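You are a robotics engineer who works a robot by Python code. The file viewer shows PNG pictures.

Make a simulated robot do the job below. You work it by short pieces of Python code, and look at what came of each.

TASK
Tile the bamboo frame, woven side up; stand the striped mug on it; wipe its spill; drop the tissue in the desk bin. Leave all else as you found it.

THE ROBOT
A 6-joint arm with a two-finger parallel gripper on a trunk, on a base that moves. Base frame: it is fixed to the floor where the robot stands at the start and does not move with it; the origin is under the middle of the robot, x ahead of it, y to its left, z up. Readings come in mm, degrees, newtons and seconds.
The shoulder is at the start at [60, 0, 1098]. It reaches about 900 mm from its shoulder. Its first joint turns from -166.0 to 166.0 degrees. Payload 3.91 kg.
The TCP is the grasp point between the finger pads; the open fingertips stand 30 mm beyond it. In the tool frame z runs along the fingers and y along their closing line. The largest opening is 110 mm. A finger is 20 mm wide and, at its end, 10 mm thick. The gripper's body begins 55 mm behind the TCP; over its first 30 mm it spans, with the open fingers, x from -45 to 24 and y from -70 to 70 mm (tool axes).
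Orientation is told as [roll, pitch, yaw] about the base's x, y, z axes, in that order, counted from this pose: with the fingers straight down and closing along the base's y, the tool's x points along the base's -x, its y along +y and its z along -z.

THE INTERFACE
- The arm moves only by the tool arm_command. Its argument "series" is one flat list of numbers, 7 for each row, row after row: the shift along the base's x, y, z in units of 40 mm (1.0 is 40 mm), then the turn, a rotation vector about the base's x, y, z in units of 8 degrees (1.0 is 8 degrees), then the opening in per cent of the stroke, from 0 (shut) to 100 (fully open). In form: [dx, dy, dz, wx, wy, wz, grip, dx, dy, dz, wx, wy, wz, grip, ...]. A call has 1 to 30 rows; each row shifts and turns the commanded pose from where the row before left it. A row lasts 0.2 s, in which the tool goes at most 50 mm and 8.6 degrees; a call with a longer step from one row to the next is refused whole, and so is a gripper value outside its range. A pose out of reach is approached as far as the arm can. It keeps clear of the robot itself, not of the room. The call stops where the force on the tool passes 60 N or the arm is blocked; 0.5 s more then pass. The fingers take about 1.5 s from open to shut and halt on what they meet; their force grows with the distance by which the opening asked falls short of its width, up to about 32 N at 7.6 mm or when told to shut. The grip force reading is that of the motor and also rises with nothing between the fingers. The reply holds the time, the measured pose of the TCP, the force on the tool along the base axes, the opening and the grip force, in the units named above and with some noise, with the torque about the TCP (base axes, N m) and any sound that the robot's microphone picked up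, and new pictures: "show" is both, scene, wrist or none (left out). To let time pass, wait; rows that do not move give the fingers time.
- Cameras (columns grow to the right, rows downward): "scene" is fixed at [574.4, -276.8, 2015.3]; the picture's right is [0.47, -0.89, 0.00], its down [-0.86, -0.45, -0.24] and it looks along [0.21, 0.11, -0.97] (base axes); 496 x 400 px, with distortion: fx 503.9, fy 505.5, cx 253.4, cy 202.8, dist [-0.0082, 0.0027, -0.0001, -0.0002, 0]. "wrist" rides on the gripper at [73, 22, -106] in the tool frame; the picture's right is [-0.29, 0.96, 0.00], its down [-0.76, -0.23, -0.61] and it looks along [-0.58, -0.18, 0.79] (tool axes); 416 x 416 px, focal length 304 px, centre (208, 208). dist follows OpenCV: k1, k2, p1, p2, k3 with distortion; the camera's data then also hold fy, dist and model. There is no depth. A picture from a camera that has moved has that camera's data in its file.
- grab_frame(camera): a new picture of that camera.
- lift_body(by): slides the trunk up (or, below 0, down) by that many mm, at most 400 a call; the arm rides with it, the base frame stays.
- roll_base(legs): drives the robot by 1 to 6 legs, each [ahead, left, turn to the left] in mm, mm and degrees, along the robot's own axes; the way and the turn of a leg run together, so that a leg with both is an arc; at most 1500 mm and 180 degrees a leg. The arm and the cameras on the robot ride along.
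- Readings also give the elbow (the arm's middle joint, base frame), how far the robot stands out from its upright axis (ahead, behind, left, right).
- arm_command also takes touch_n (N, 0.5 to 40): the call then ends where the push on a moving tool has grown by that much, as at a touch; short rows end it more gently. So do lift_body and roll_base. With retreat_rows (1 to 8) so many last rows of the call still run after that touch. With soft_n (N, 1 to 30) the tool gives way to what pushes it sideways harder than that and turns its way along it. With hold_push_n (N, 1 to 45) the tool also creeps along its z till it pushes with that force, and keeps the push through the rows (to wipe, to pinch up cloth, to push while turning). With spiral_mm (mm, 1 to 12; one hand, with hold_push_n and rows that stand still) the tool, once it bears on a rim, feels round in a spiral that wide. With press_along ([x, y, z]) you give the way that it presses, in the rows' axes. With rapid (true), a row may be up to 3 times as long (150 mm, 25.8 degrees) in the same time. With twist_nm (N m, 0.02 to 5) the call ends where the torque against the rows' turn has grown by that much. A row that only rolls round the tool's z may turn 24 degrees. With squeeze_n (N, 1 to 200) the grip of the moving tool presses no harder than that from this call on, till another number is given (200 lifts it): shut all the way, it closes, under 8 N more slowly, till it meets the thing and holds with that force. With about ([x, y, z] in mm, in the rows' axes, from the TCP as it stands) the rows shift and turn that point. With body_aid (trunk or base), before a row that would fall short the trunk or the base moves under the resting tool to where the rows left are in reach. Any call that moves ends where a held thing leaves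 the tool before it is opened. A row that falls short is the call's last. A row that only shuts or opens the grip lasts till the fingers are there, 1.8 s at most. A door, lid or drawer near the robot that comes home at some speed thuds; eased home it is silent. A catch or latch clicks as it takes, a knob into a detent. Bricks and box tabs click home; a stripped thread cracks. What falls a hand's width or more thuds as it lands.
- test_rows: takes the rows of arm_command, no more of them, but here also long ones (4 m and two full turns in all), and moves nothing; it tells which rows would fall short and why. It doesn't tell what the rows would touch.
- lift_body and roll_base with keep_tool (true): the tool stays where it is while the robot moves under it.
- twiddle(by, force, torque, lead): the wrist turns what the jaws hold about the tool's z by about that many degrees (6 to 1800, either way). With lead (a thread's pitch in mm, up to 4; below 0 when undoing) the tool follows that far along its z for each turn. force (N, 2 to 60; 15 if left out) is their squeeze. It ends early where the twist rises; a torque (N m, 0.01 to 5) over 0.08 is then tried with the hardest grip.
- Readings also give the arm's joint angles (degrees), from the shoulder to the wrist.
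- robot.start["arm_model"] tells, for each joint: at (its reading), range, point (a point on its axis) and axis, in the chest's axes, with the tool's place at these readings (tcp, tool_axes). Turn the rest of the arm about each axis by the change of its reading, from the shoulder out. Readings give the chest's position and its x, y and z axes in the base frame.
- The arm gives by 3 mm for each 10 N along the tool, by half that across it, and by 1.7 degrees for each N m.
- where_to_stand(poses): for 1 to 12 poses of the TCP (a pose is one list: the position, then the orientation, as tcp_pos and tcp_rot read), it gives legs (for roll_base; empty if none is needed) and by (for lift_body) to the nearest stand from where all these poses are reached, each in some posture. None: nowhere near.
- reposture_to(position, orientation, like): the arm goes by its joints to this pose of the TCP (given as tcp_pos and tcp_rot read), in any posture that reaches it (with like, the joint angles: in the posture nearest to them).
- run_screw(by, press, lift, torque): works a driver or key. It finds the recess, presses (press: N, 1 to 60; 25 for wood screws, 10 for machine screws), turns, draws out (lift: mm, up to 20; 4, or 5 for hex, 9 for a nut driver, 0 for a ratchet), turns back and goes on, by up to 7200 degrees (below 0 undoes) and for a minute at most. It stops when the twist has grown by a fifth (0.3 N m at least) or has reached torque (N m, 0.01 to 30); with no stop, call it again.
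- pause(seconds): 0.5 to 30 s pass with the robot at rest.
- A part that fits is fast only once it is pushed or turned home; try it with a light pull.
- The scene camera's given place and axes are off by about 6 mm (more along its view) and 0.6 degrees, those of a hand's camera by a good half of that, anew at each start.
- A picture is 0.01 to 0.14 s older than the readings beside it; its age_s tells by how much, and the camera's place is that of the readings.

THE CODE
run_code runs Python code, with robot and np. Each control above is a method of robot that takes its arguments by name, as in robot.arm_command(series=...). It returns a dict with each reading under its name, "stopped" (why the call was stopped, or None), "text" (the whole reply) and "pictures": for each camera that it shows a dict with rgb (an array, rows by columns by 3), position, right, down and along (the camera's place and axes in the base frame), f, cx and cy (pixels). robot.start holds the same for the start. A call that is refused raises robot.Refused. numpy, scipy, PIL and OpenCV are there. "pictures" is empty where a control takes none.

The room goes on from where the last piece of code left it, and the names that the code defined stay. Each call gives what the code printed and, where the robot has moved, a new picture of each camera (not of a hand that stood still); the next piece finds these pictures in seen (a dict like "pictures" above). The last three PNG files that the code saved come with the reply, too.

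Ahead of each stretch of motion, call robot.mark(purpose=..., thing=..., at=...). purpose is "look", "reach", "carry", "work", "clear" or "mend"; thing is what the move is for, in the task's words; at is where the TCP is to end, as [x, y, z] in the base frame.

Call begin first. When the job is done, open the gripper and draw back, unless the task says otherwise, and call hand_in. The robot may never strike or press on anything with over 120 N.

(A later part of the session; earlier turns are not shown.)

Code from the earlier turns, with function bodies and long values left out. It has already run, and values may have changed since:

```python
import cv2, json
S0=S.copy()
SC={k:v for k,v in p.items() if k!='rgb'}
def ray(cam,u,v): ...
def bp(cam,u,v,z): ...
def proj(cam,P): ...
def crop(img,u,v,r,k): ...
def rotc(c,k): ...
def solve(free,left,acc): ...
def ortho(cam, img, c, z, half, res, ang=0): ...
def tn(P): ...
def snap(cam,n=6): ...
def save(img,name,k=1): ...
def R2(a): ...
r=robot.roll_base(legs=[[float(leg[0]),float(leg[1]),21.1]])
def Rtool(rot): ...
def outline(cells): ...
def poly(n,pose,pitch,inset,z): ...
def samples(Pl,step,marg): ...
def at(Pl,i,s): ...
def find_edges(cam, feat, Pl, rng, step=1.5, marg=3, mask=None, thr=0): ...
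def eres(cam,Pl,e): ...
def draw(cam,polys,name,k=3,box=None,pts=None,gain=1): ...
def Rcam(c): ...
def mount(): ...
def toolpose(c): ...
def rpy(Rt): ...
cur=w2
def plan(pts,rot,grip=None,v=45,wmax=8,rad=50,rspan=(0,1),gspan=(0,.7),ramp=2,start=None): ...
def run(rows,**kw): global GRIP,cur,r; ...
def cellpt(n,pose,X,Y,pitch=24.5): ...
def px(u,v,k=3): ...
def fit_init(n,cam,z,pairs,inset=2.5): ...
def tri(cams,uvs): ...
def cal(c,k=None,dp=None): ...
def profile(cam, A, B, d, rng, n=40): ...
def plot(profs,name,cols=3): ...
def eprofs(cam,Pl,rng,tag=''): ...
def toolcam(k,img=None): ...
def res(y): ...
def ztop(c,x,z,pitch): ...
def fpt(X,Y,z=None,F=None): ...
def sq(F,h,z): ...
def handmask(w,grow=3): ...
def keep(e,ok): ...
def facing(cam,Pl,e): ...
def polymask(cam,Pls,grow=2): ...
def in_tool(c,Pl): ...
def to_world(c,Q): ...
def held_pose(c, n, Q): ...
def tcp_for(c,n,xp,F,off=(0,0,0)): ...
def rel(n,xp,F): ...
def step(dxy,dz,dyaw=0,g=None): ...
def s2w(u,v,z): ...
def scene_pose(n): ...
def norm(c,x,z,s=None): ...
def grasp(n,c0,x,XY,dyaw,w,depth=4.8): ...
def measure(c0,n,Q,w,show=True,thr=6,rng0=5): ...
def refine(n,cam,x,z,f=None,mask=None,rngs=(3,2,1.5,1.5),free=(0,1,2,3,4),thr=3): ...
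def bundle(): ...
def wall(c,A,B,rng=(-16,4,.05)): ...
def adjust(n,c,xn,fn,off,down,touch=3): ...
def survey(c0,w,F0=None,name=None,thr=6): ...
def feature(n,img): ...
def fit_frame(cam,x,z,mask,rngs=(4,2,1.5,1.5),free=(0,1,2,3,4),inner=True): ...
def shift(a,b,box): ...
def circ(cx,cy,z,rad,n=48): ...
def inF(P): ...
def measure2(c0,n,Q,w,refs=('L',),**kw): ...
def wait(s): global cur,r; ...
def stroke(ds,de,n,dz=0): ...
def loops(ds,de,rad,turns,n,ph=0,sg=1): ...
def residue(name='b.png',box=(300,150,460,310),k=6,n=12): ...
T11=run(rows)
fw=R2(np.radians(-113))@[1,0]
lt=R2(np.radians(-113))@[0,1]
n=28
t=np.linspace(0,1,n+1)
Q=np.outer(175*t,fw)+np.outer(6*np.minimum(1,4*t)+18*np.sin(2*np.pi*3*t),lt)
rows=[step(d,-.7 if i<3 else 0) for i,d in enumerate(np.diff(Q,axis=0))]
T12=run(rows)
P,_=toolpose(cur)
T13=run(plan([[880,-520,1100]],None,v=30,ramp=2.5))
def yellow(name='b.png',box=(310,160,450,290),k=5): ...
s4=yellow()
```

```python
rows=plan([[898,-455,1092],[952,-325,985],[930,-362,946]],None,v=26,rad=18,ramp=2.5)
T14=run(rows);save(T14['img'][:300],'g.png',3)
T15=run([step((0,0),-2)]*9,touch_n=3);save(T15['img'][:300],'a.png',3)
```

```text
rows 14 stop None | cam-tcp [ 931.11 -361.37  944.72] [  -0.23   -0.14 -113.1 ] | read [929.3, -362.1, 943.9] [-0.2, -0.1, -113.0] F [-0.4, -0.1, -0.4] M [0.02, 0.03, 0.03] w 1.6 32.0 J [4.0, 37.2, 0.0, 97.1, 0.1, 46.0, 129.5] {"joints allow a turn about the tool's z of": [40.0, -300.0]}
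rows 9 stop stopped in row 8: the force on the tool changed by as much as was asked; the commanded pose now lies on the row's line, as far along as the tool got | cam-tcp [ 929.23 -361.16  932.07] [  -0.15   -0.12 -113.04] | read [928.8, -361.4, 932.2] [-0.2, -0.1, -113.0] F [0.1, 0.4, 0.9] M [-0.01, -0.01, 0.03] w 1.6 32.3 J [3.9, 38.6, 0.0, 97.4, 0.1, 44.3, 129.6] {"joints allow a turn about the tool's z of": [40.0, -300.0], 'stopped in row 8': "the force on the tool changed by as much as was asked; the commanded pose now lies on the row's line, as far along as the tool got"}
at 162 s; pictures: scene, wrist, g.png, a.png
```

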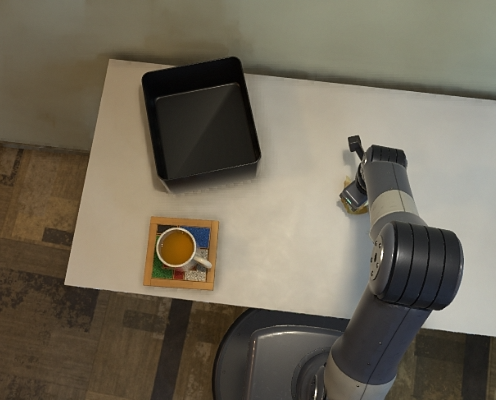

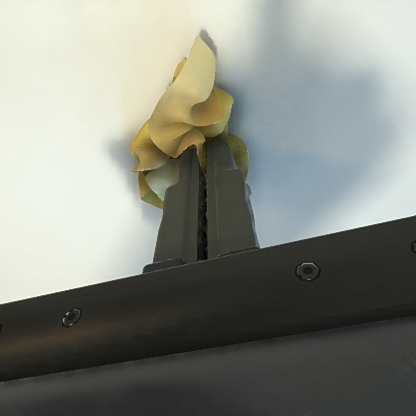

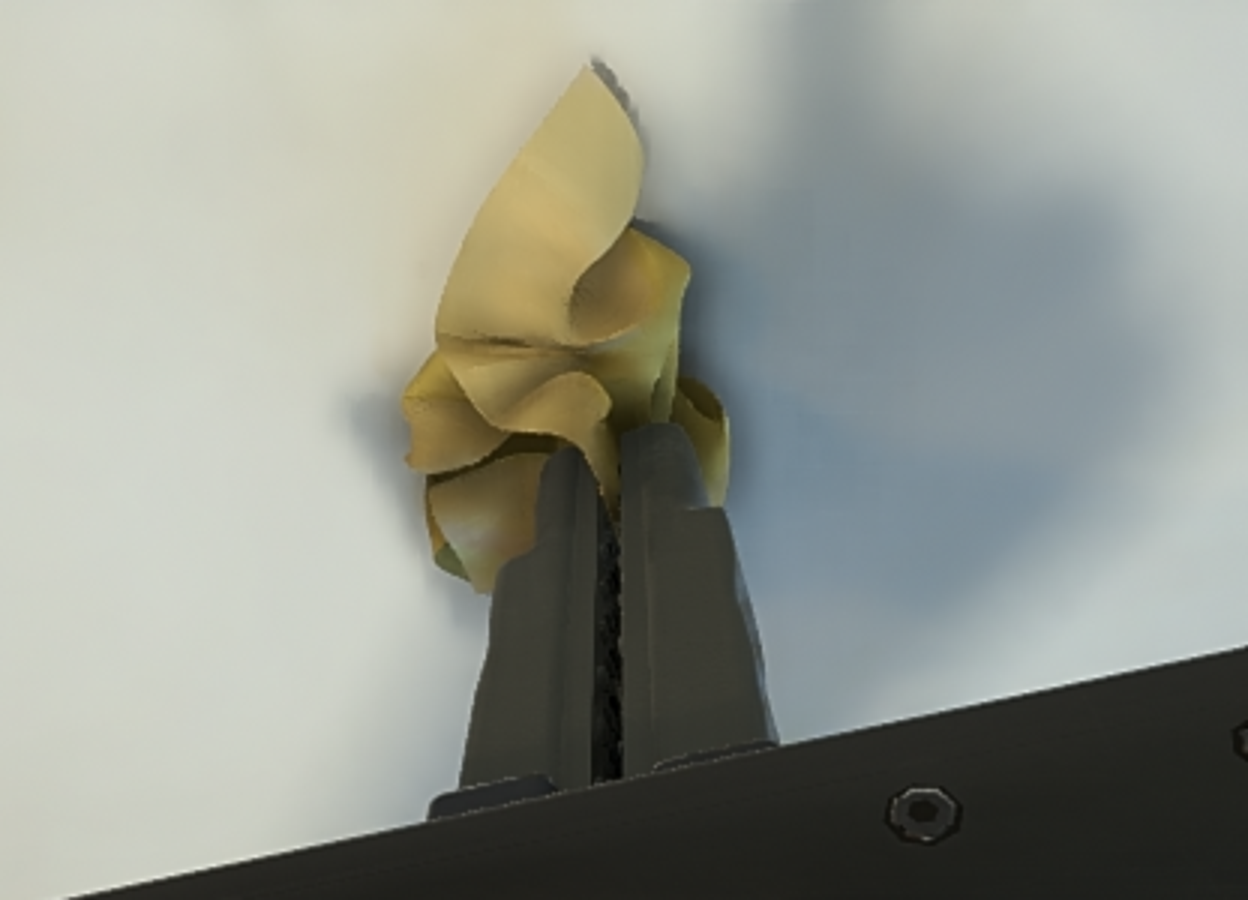

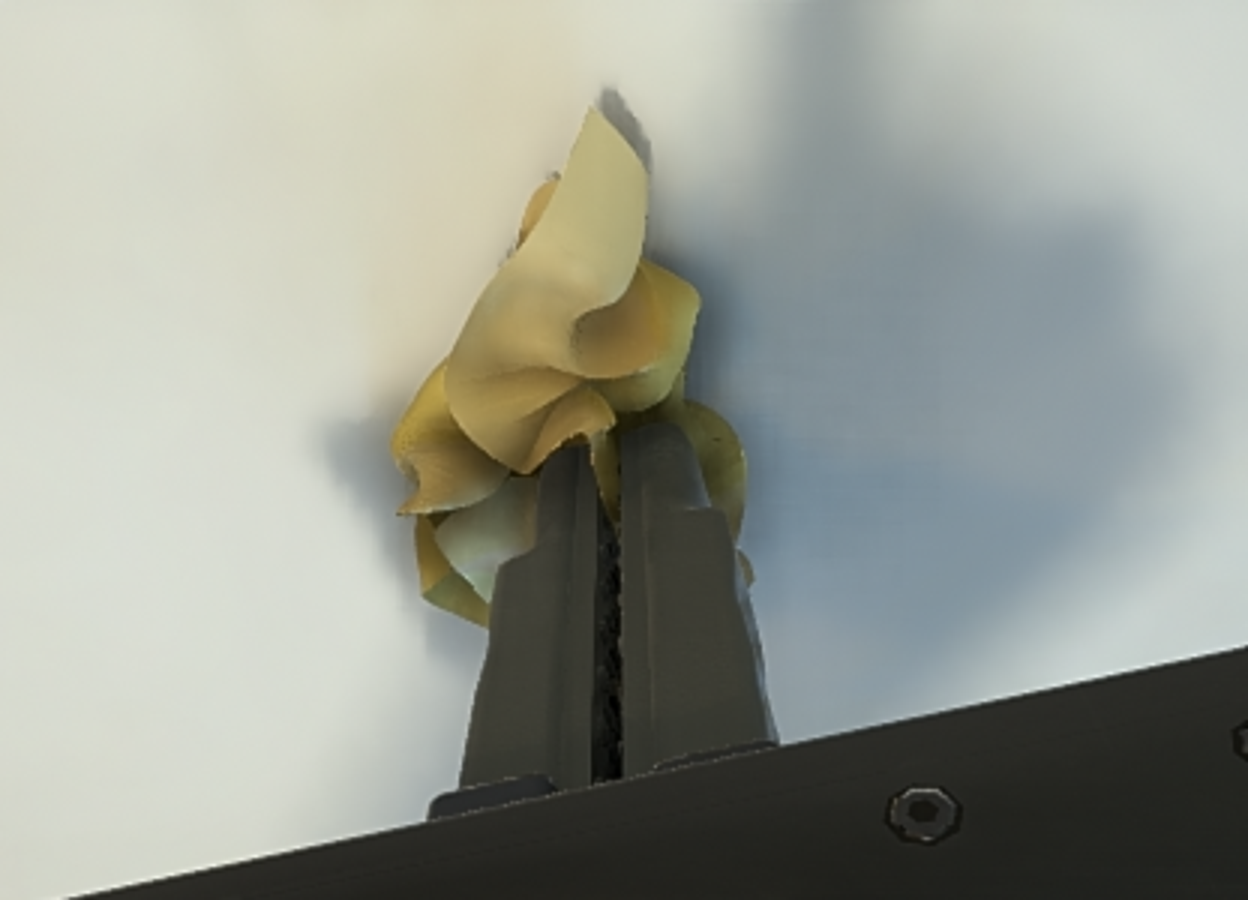

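```python
def path_rows(pts,stepmm=17):
    P=toolpose(cur)[0][:2];rows=[]
    for q in pts:
        d=np.array(q)-P;k=max(1,int(np.ceil(np.linalg.norm(d)/stepmm)));rows+=[step(d/k,0)]*k;P=np.array(q,float)
    return rows
robot.mark(purpose='work',thing='spill',at=[895,-470,932])
rows=path_rows([(916,-364),(940,-373),(912,-390),(940,-416),(852,-421),(852,-434),(935,-437),(925,-451),(855,-452),(895,-470)],19)
T16=run(rows,hold_push_n=3);print(r['text'][-300:]);save(T16['img'][:300],'g.png',3)
P,_=toolpose(cur)
robot.mark(purpose='carry',thing='tissue',at=[890,-510,1100])
T17=run(plan([[P[0],P[1],1040],[890,-510,1100]],None,v=30,ramp=2.5));save(T17['img'][:300],'a.png',3)
s5=yellow()
```

```text
rows 27 stop None | cam-tcp [ 896.62 -470.65  932.15] [  -0.31   -0.06 -113.02] | read [894.5, -468.9, 932.1] [-0.2, -0.1, -113.0] F [-0.7, -0.5, 2.7] M [-0.01, 0.04, 0.04] w 1.6 32.3 J [18.9, 33.5, 0.0, 107.5, 0.0, 39.4, 114.7] {"joints allow a turn about the tool's z of": [50.0, -280.0]}
rn about the tool's z of: [50.0, -280.0]
trunk travel left (down, up): [-538.0, 52.0]
robot x, y, heading: [479.1, -497.2, 20.3]
stands out: [495.0, 296.0, 296.0, 296.0]
chest position: [475.6, -501.0, 1097.7]
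chest axes: [[0.9362, 0.3515, -0.0005], [-0.3515, 0.9362, -0.0002], [0.0004, 0.0004, 1.0]]
rows 9 stop None | cam-tcp [ 889.81 -510.24 1098.82] [  -0.22   -0.04 -113.05] | read [888.0, -509.8, 1099.6] [-0.2, 0.0, -113.0] F [-0.4, -0.2, -1.4] M [0.0, 0.02, 0.03] w 1.6 32.1 J [25.3, 13.8, 0.0, 98.2, 0.0, 68.2, 108.3] {"joints allow a turn about the tool's z of": [60.0, -280.0]}
at 174 s; pictures: scene, wrist, g.png, a.png, b.png
```

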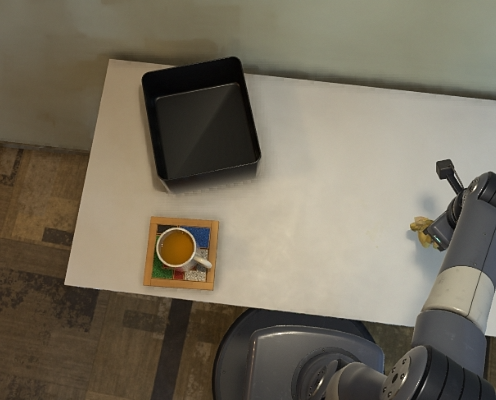

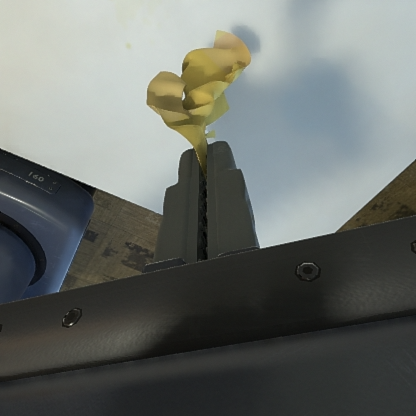

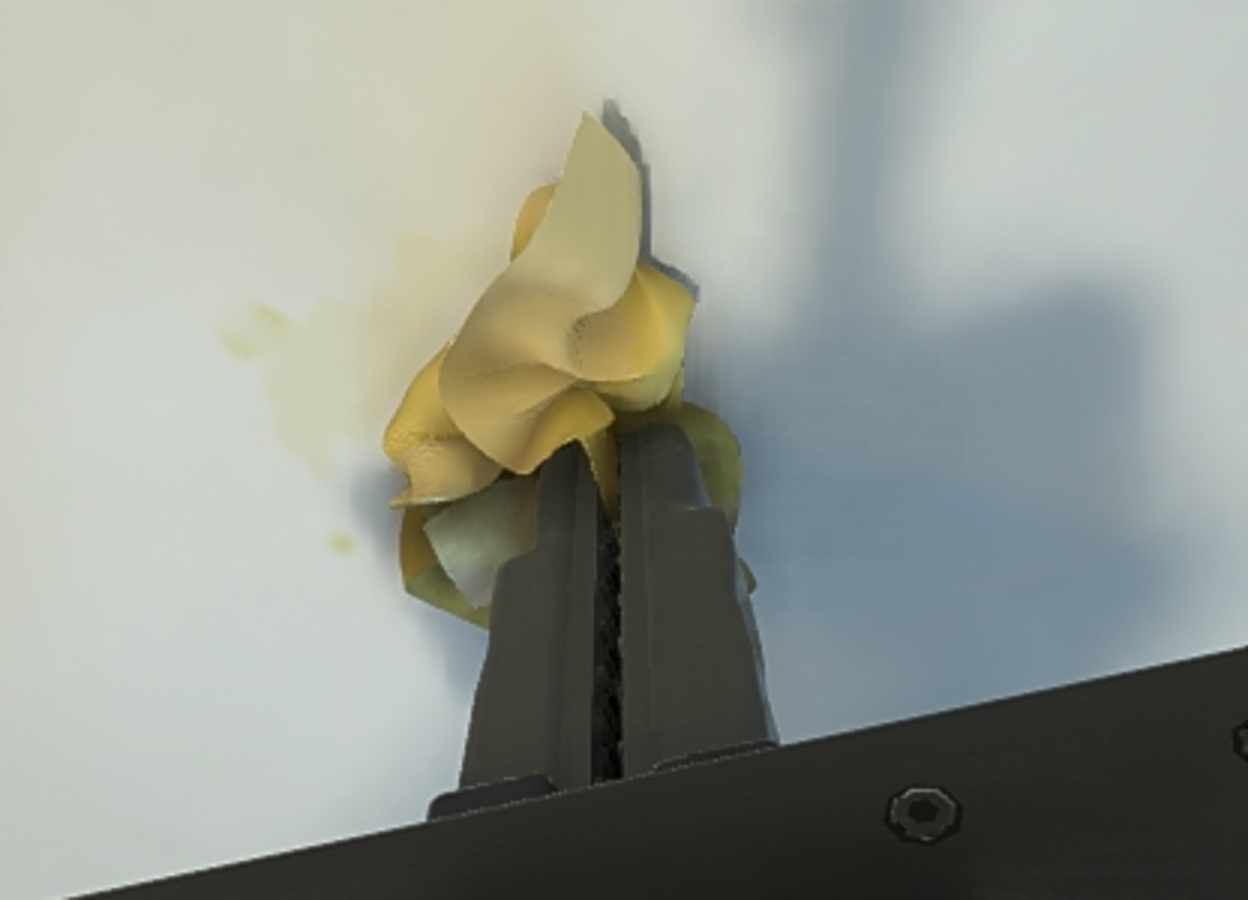

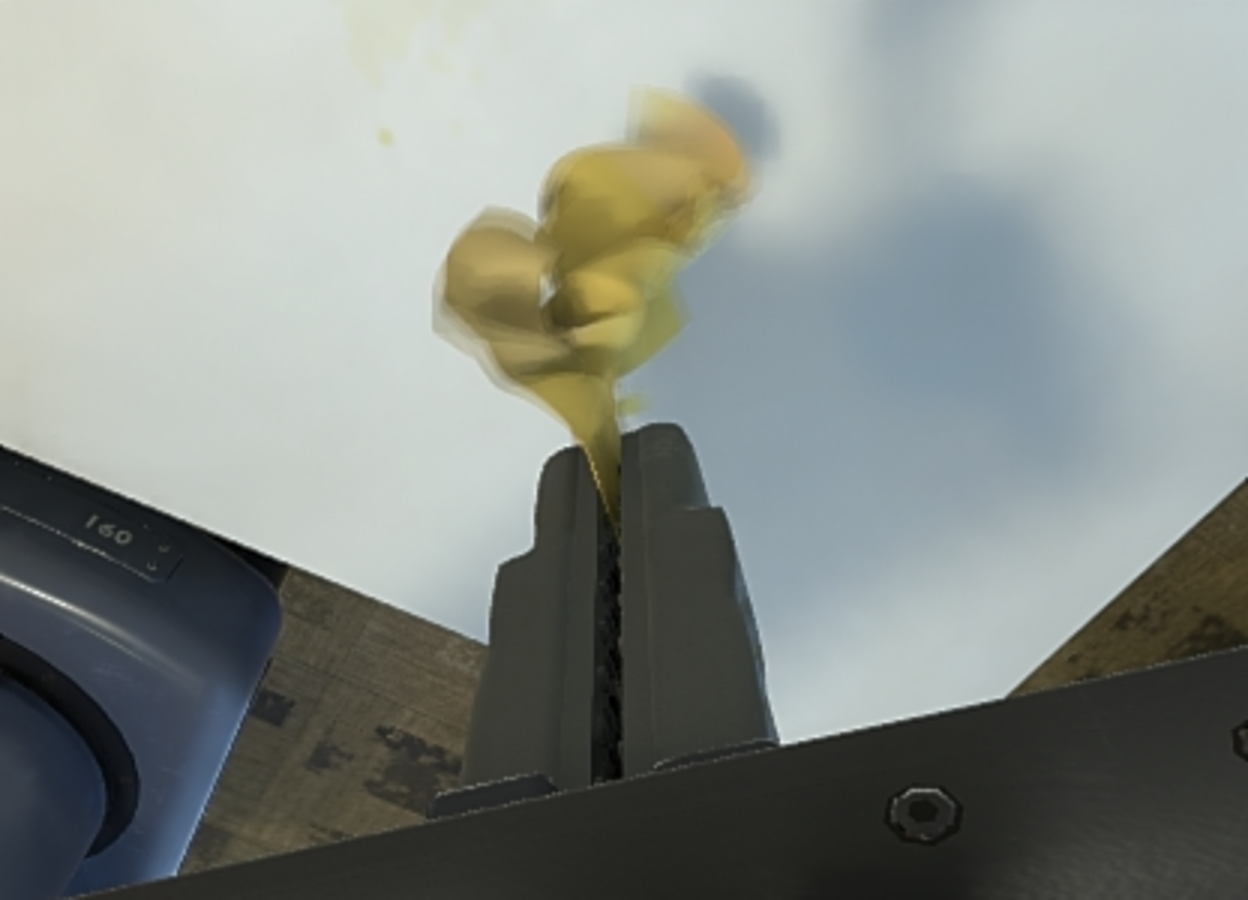

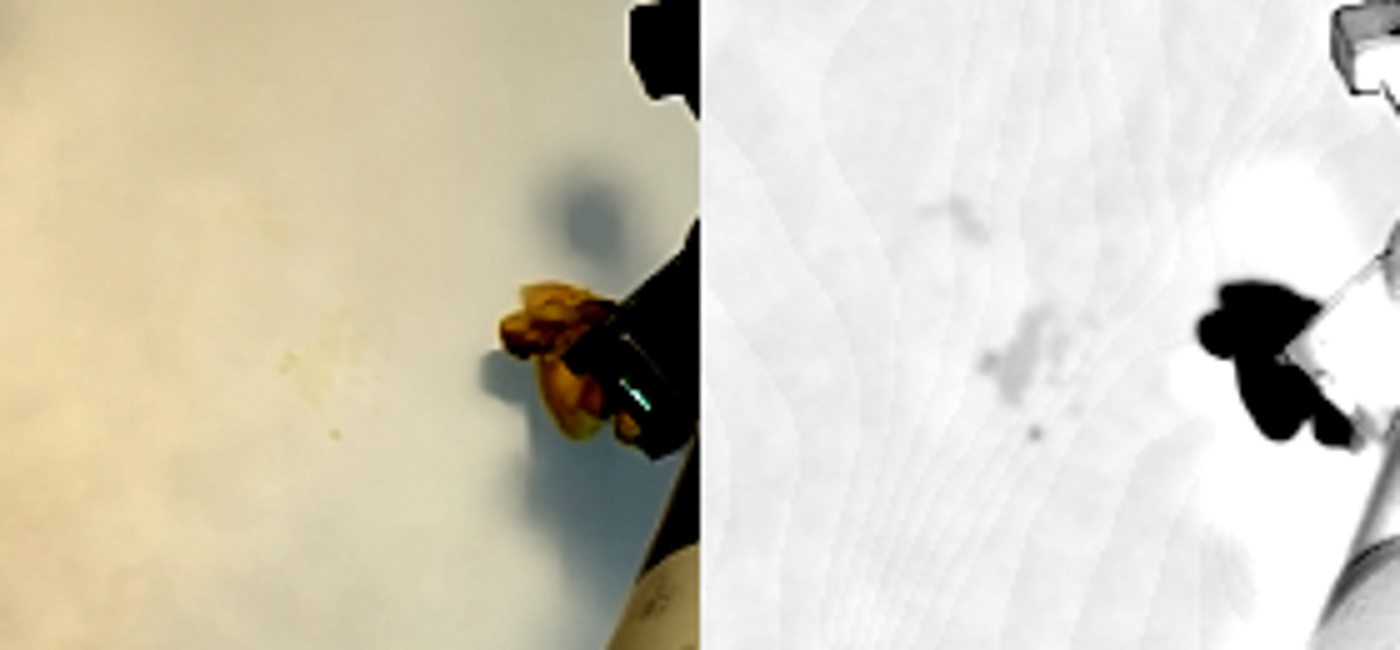

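```python
w=snap('wrist',8);cc=cal(w)
print('mark',bp(cc,*px(630,403),898.6),'dot',bp(cc,*px(385,136),898.6),'tint',[bp(cal(T16),*px(*q),898.6)[:2] for q in[(245,330),(320,460),(420,250),(342,545)]])
save((w['img'][:200,90:290]-90)*2,'a.png',5)
s5=yellow(box=(345,185,465,295),k=6)
save((s4['img'][215:275,395:460]-70)*2.5,'g.png',12)
print(proj(SC,bp(cc,*px(630,403),898.6)+[4.5,6,0]))
```

```text
mark [ 851.711 -558.526  898.6  ] dot [ 849.73  -446.584  898.6  ] tint [array([ 868.33 , -414.004]), array([ 859.585, -435.205]), array([ 897.362, -423.055]), array([ 849.188, -448.39 ])]
[422.935 268.842]
at 174 s; pictures: a.png, b.png, g.png
```

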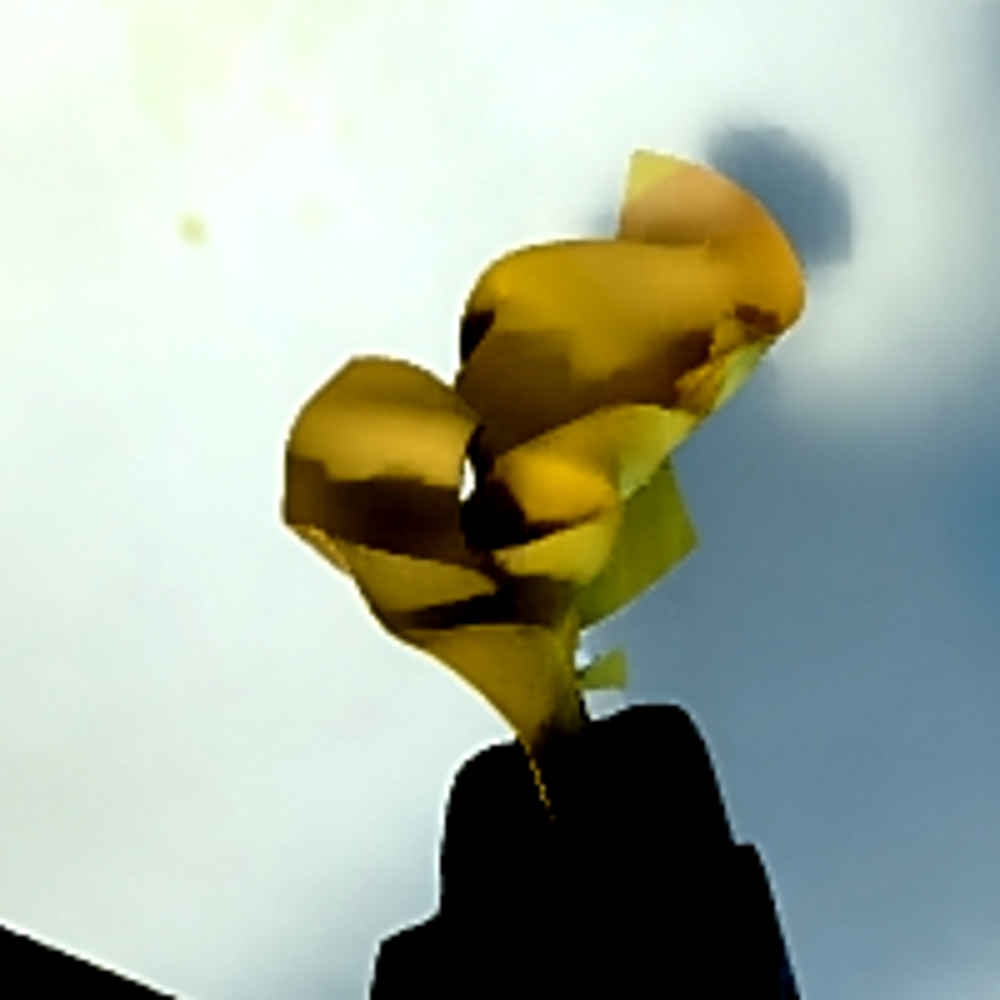

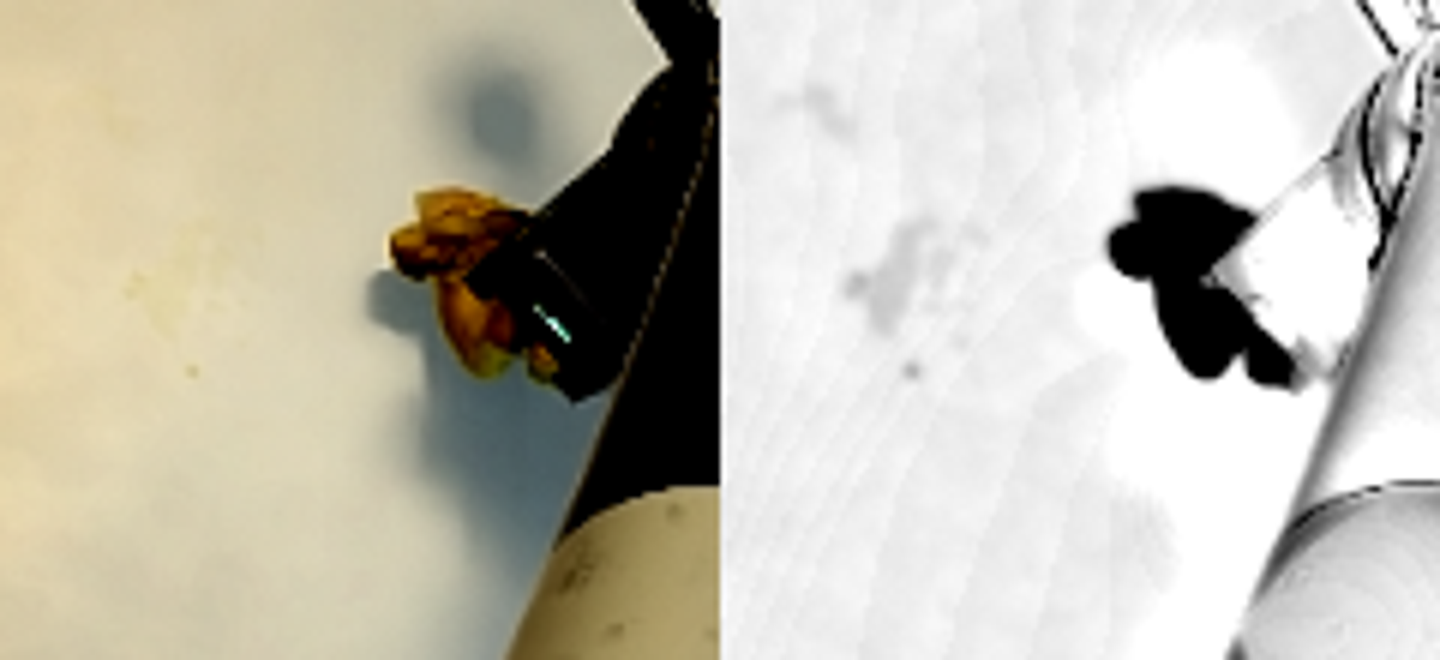

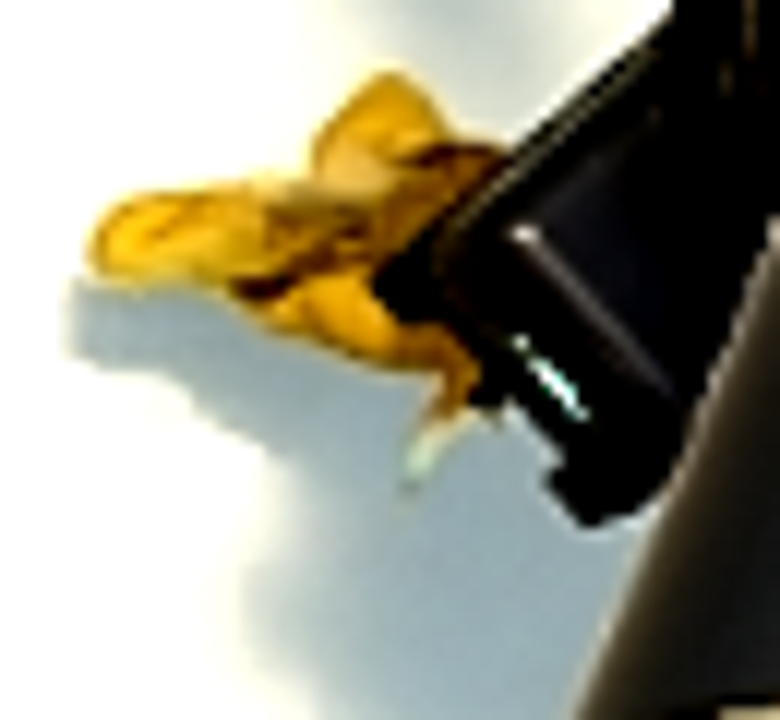

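```python
robot.mark(purpose='work',thing='spill',at=[920,-360,932])
T18=run(plan([[878,-405,985],[866,-442,943]],None,v=26,rad=18,ramp=2.5))
T19=run([step((0,0),-2.5)]*7,touch_n=3);save(T19['img'][:300],'a.png',3)
```

```text
rows 11 stop None | cam-tcp [ 864.14 -441.61  944.07] [  -0.26   -0.09 -113.06] | read [864.2, -440.8, 945.2] [-0.2, -0.1, -113.0] F [-0.3, -0.7, -0.8] M [0.01, -0.02, 0.05] w 1.6 31.8 J [13.9, 28.8, 0.0, 112.7, 0.1, 38.8, 119.7] {"joints allow a turn about the tool's z of": [50.0, -290.0]}
rows 7 stop stopped in row 7: the force on the tool changed by as much as was asked; the commanded pose now lies on the row's line, as far along as the tool got | cam-tcp [ 865.6  -441.24  931.56] [  -0.25   -0.09 -113.02] | read [863.6, -441.8, 932.3] [-0.1, 0.0, -113.0] F [0.5, 0.3, 2.6] M [-0.02, -0.01, 0.05] w 1.6 32.2 J [13.8, 30.9, 0.0, 112.8, 0.0, 36.5, 119.8] {"joints allow a turn about the tool's z of": [50.0, -290.0], 'stopped in row 7': "the force on the tool changed by as much as was asked; the commanded pose now lies on the row's line, as far along as the tool got"}
at 178 s; pictures: scene, wrist, a.png
```

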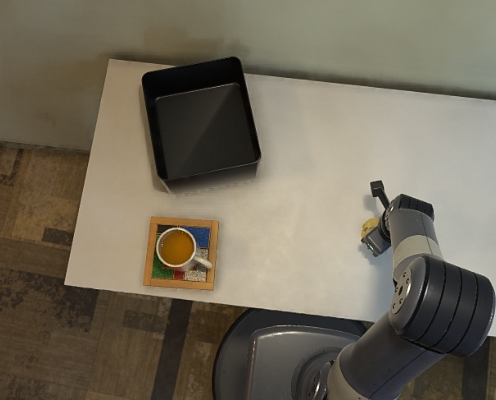

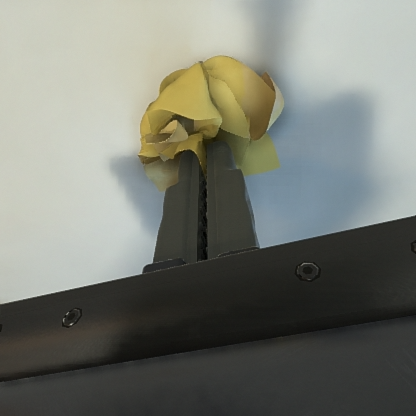

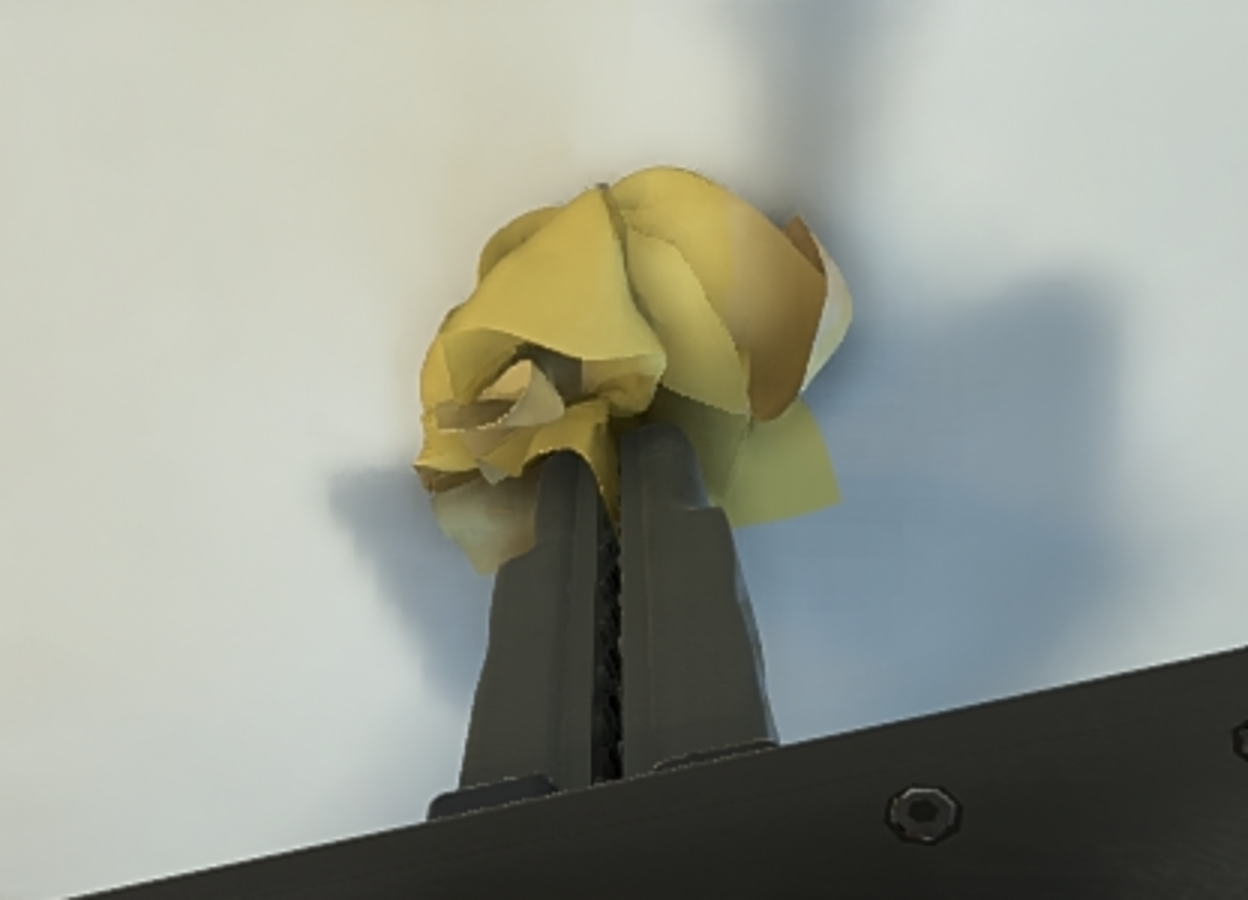

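```python
rows=path_rows([(842,-449),(908,-452),(912,-438),(853,-436),(862,-413),(912,-424),(864,-424),(900,-420),(920,-392),(936,-372),(917,-360),(925,-388)],19)
T20=run(rows,hold_push_n=3.5)
BC=np.mean([s2w(u,v,1030)[:2] for u,v in[(141,73),(239,55),(262,160),(160,182)]],axis=0);print(BC)
P,_=toolpose(cur)
robot.mark(purpose='carry',thing='tissue',at=[BC[0],BC[1],1085])
rows=plan([[P[0],P[1],1130],[922,-250,1238],[BC[0]+3,BC[1]-25,1238],[BC[0],BC[1]-5,1085]],-70,v=38,rad=60,ramp=3,rspan=(.2,.8))
tr=robot.test_rows(series=rows.ravel().tolist())['text'];print(tr)
assert 'every row' in tr
T21=run(rows);save(np.clip((T21['img'][:300]/255)**.7*255,0,255),'a.png',3)
s6=yellow()
```

```text
rows 29 stop None | cam-tcp [ 926.08 -386.49  932.08] [  -0.3     0.07 -113.08] | read [922.8, -387.5, 931.7] [-0.2, 0.1, -113.0] F [0.2, 1.5, 5.0] M [0.08, -0.06, 0.03] w 1.6 32.0 J [7.4, 37.6, 0.0, 99.8, 0.3, 42.8, 125.9] {"joints allow a turn about the tool's z of": [40.0, -300.0]}
[893.409  13.973]
every row is in reach
rows 23 stop None | cam-tcp [ 891.2     6.63 1085.15] [  0.36  -0.26 -69.87] | read [891.4, 7.7, 1085.2] [0.3, -0.3, -69.9] F [0.2, -0.5, -0.5] M [-0.01, -0.01, -0.01] w 1.6 31.9 J [-33.2, 52.5, 0.0, 41.3, -0.5, 86.0, 123.8] {"joints allow a turn about the tool's z of": [40.0, -290.0]}
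at 192 s; pictures: scene, wrist, a.png, b.png
```

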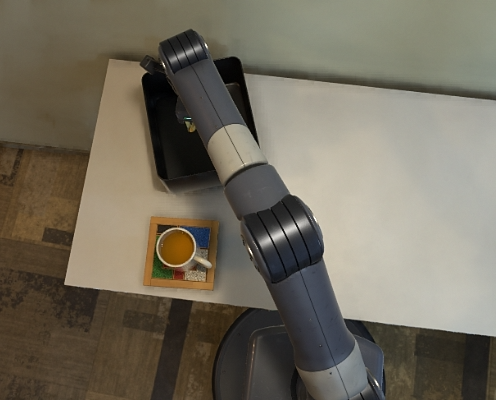

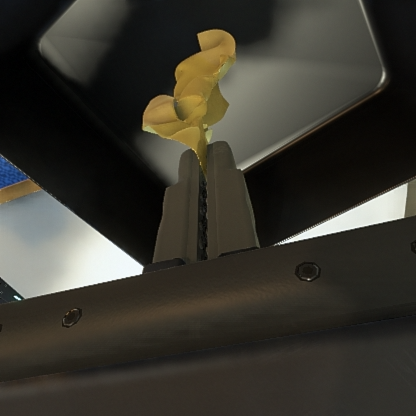

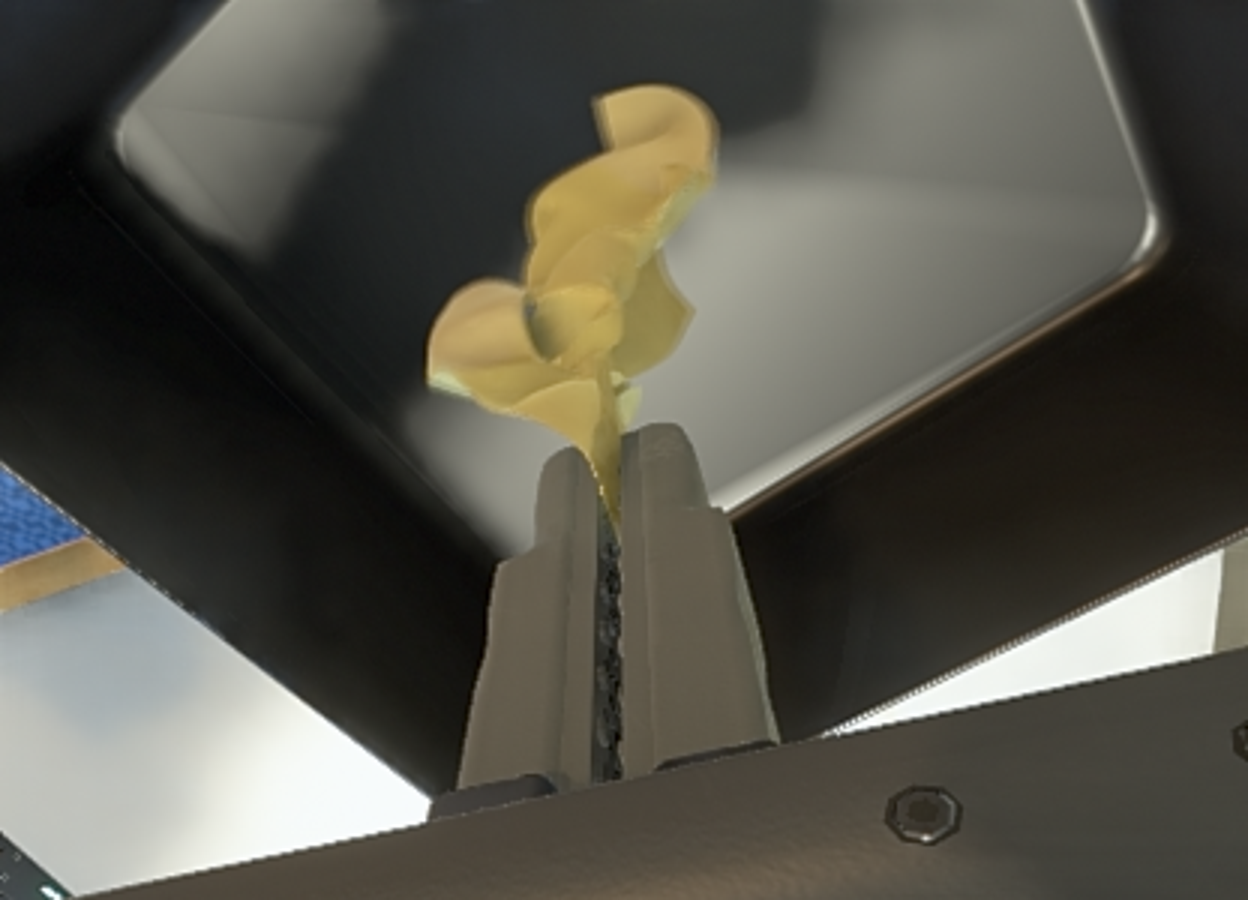

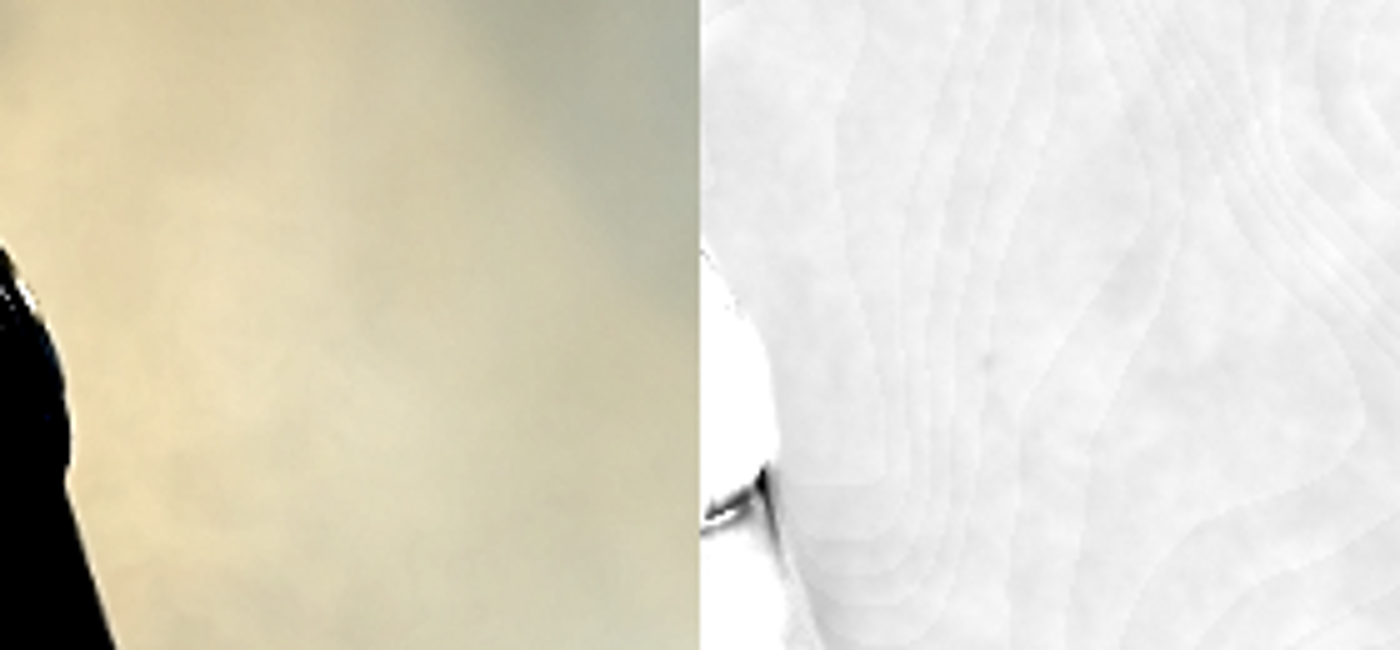

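```python
P,_=toolpose(cur)
robot.mark(purpose='clear',thing='tissue',at=P.tolist())
T22=run([step((0,0),0,0,100)]);save(np.clip((T22['img'][:300]/255)**.7*255,0,255),'a.png',3)
```

```text
rows 1 stop None | cam-tcp [ 893.25    7.49 1085.46] [  0.07  -0.26 -69.97] | read [891.7, 7.5, 1085.0] [0.0, -0.3, -69.9] F [0.1, 0.0, 0.0] M [0.01, 0.04, 0.02] w 109.7 0.1 J [-33.1, 52.6, 0.0, 41.1, -0.2, 86.3, 123.6] {'mean force': [-0.14, 0.02, -0.17], "joints allow a turn about the tool's z of": [40.0, -290.0]}
at 193 s; pictures: scene, wrist, a.png
```

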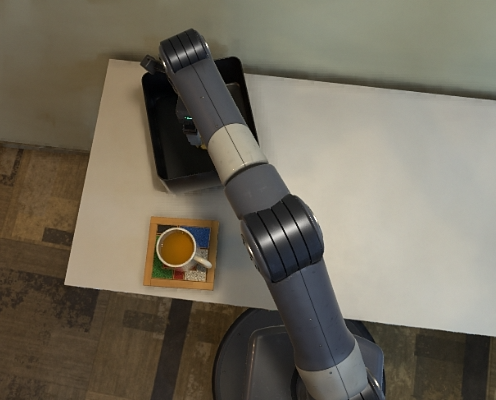

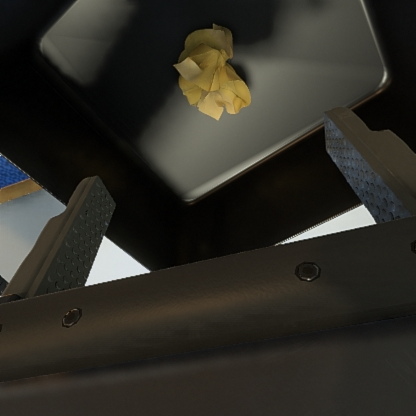

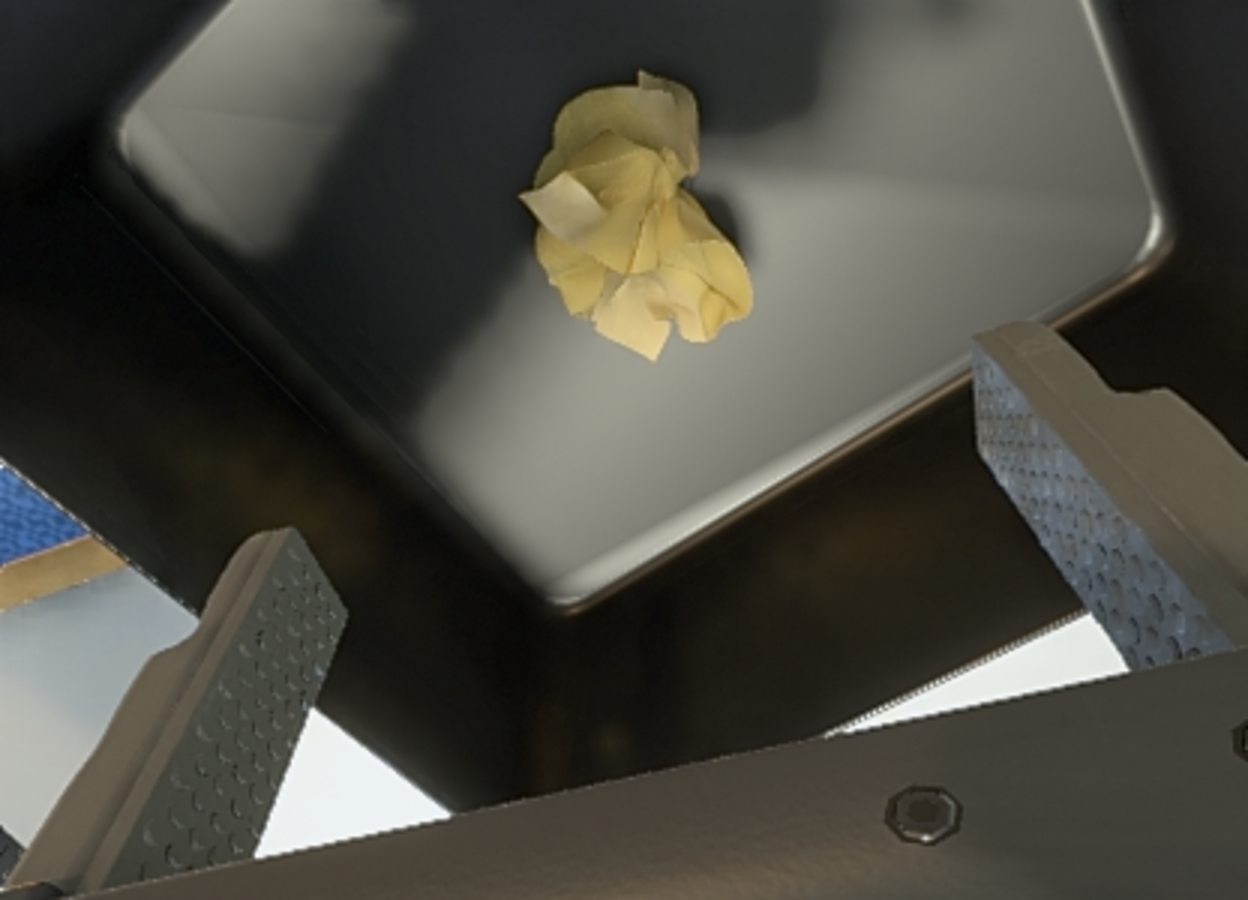

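```python
robot.mark(purpose='clear',thing='desk bin',at=[815,-300,1150])
T23=run(plan([[880,-30,1145],[815,-300,1150]],None,v=42,rad=50))
s7=snap('scene',10);save(s7['img'],'s.png',3);save(crop(s7['img'],181,253,45,10),'b.png')
print('bin shift px',shift(S0,s7['img'],(135,62,165,100)))
```

```text
rows 11 stop None | cam-tcp [ 815.27 -298.07 1146.32] [  0.17  -0.1  -69.94] | read [813.7, -298.6, 1147.7] [0.0, -0.3, -69.9] F [0.6, 0.4, -0.4] M [0.0, 0.02, 0.02] w 109.7 0.1 J [-12.3, 7.4, 0.0, 96.6, -0.2, 76.0, 102.9] {"joints allow a turn about the tool's z of": [70.0, -270.0]}
bin shift px [ 0.024 -0.012]
at 197 s; pictures: scene, wrist, s.png, b.png
```

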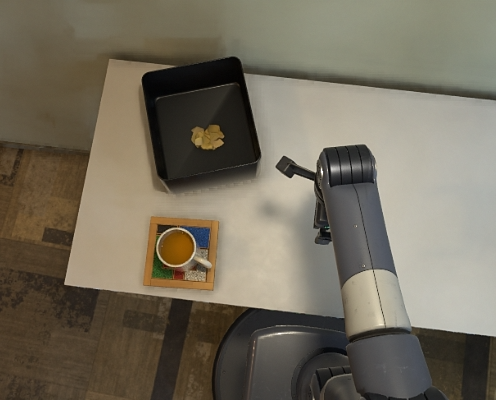

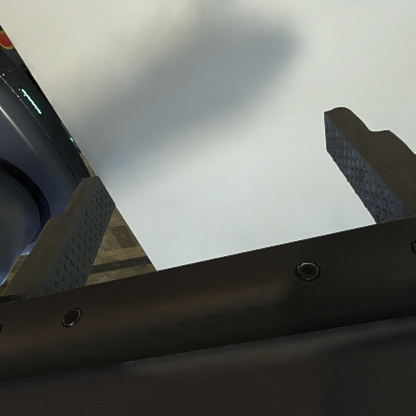

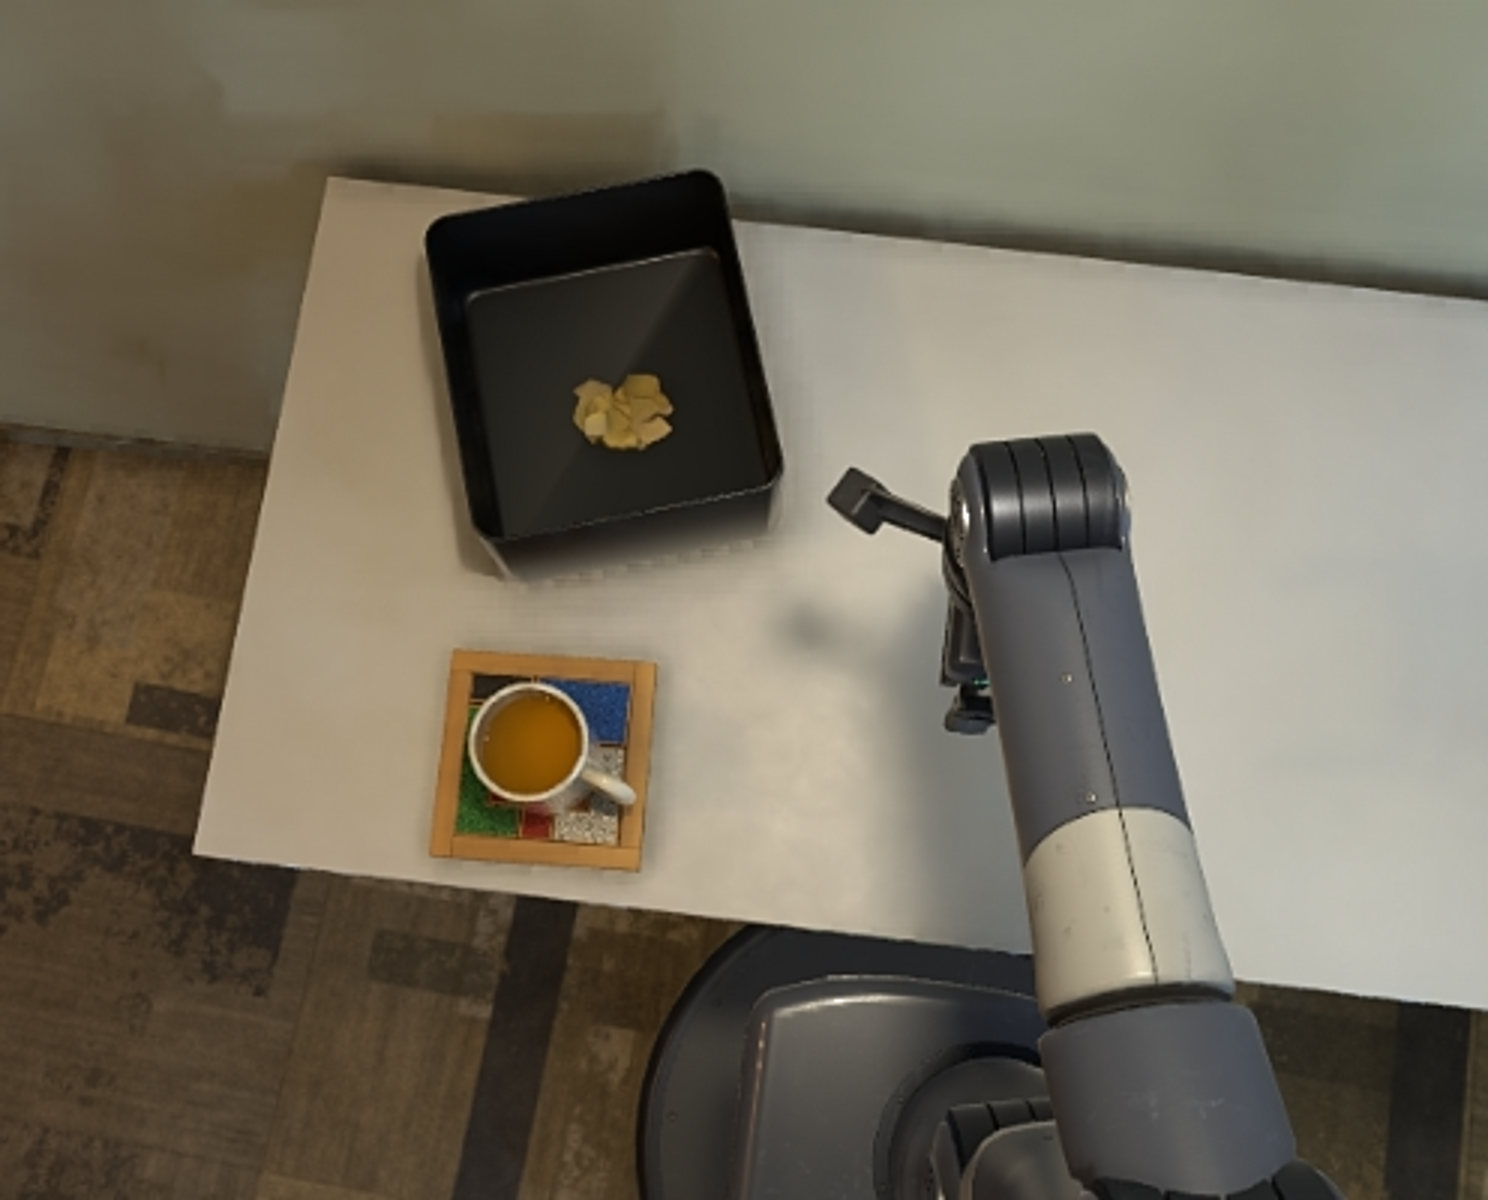

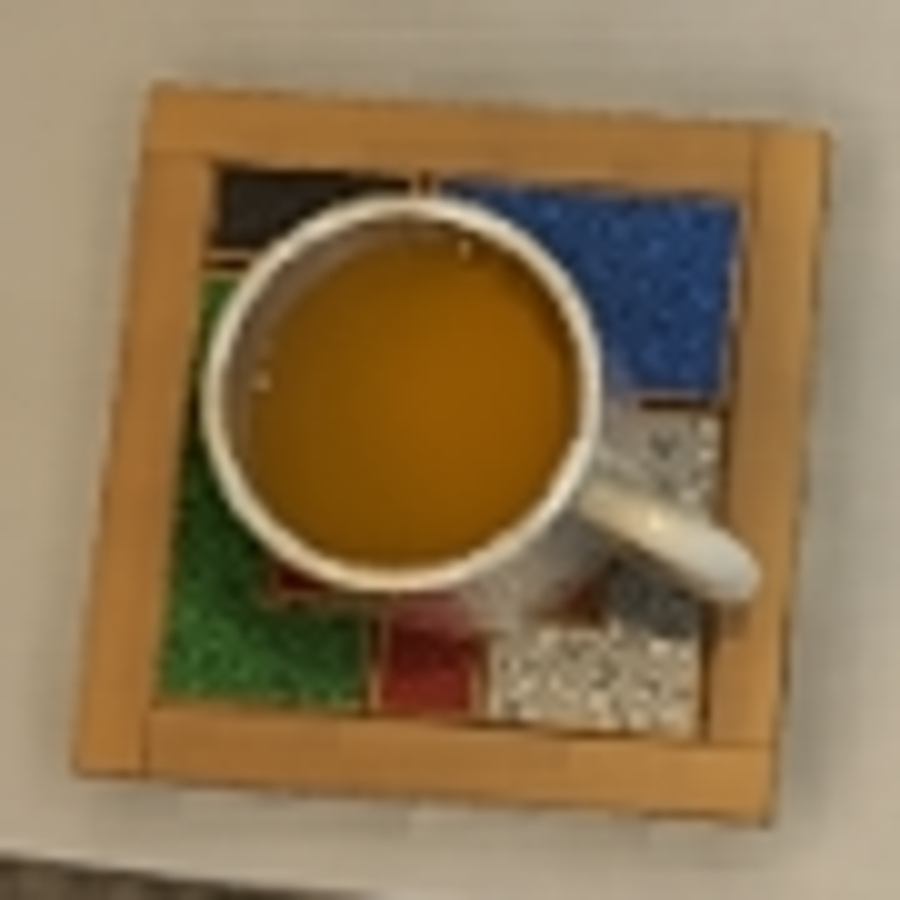

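Request:
hand_in()

```text
Handed in.
```

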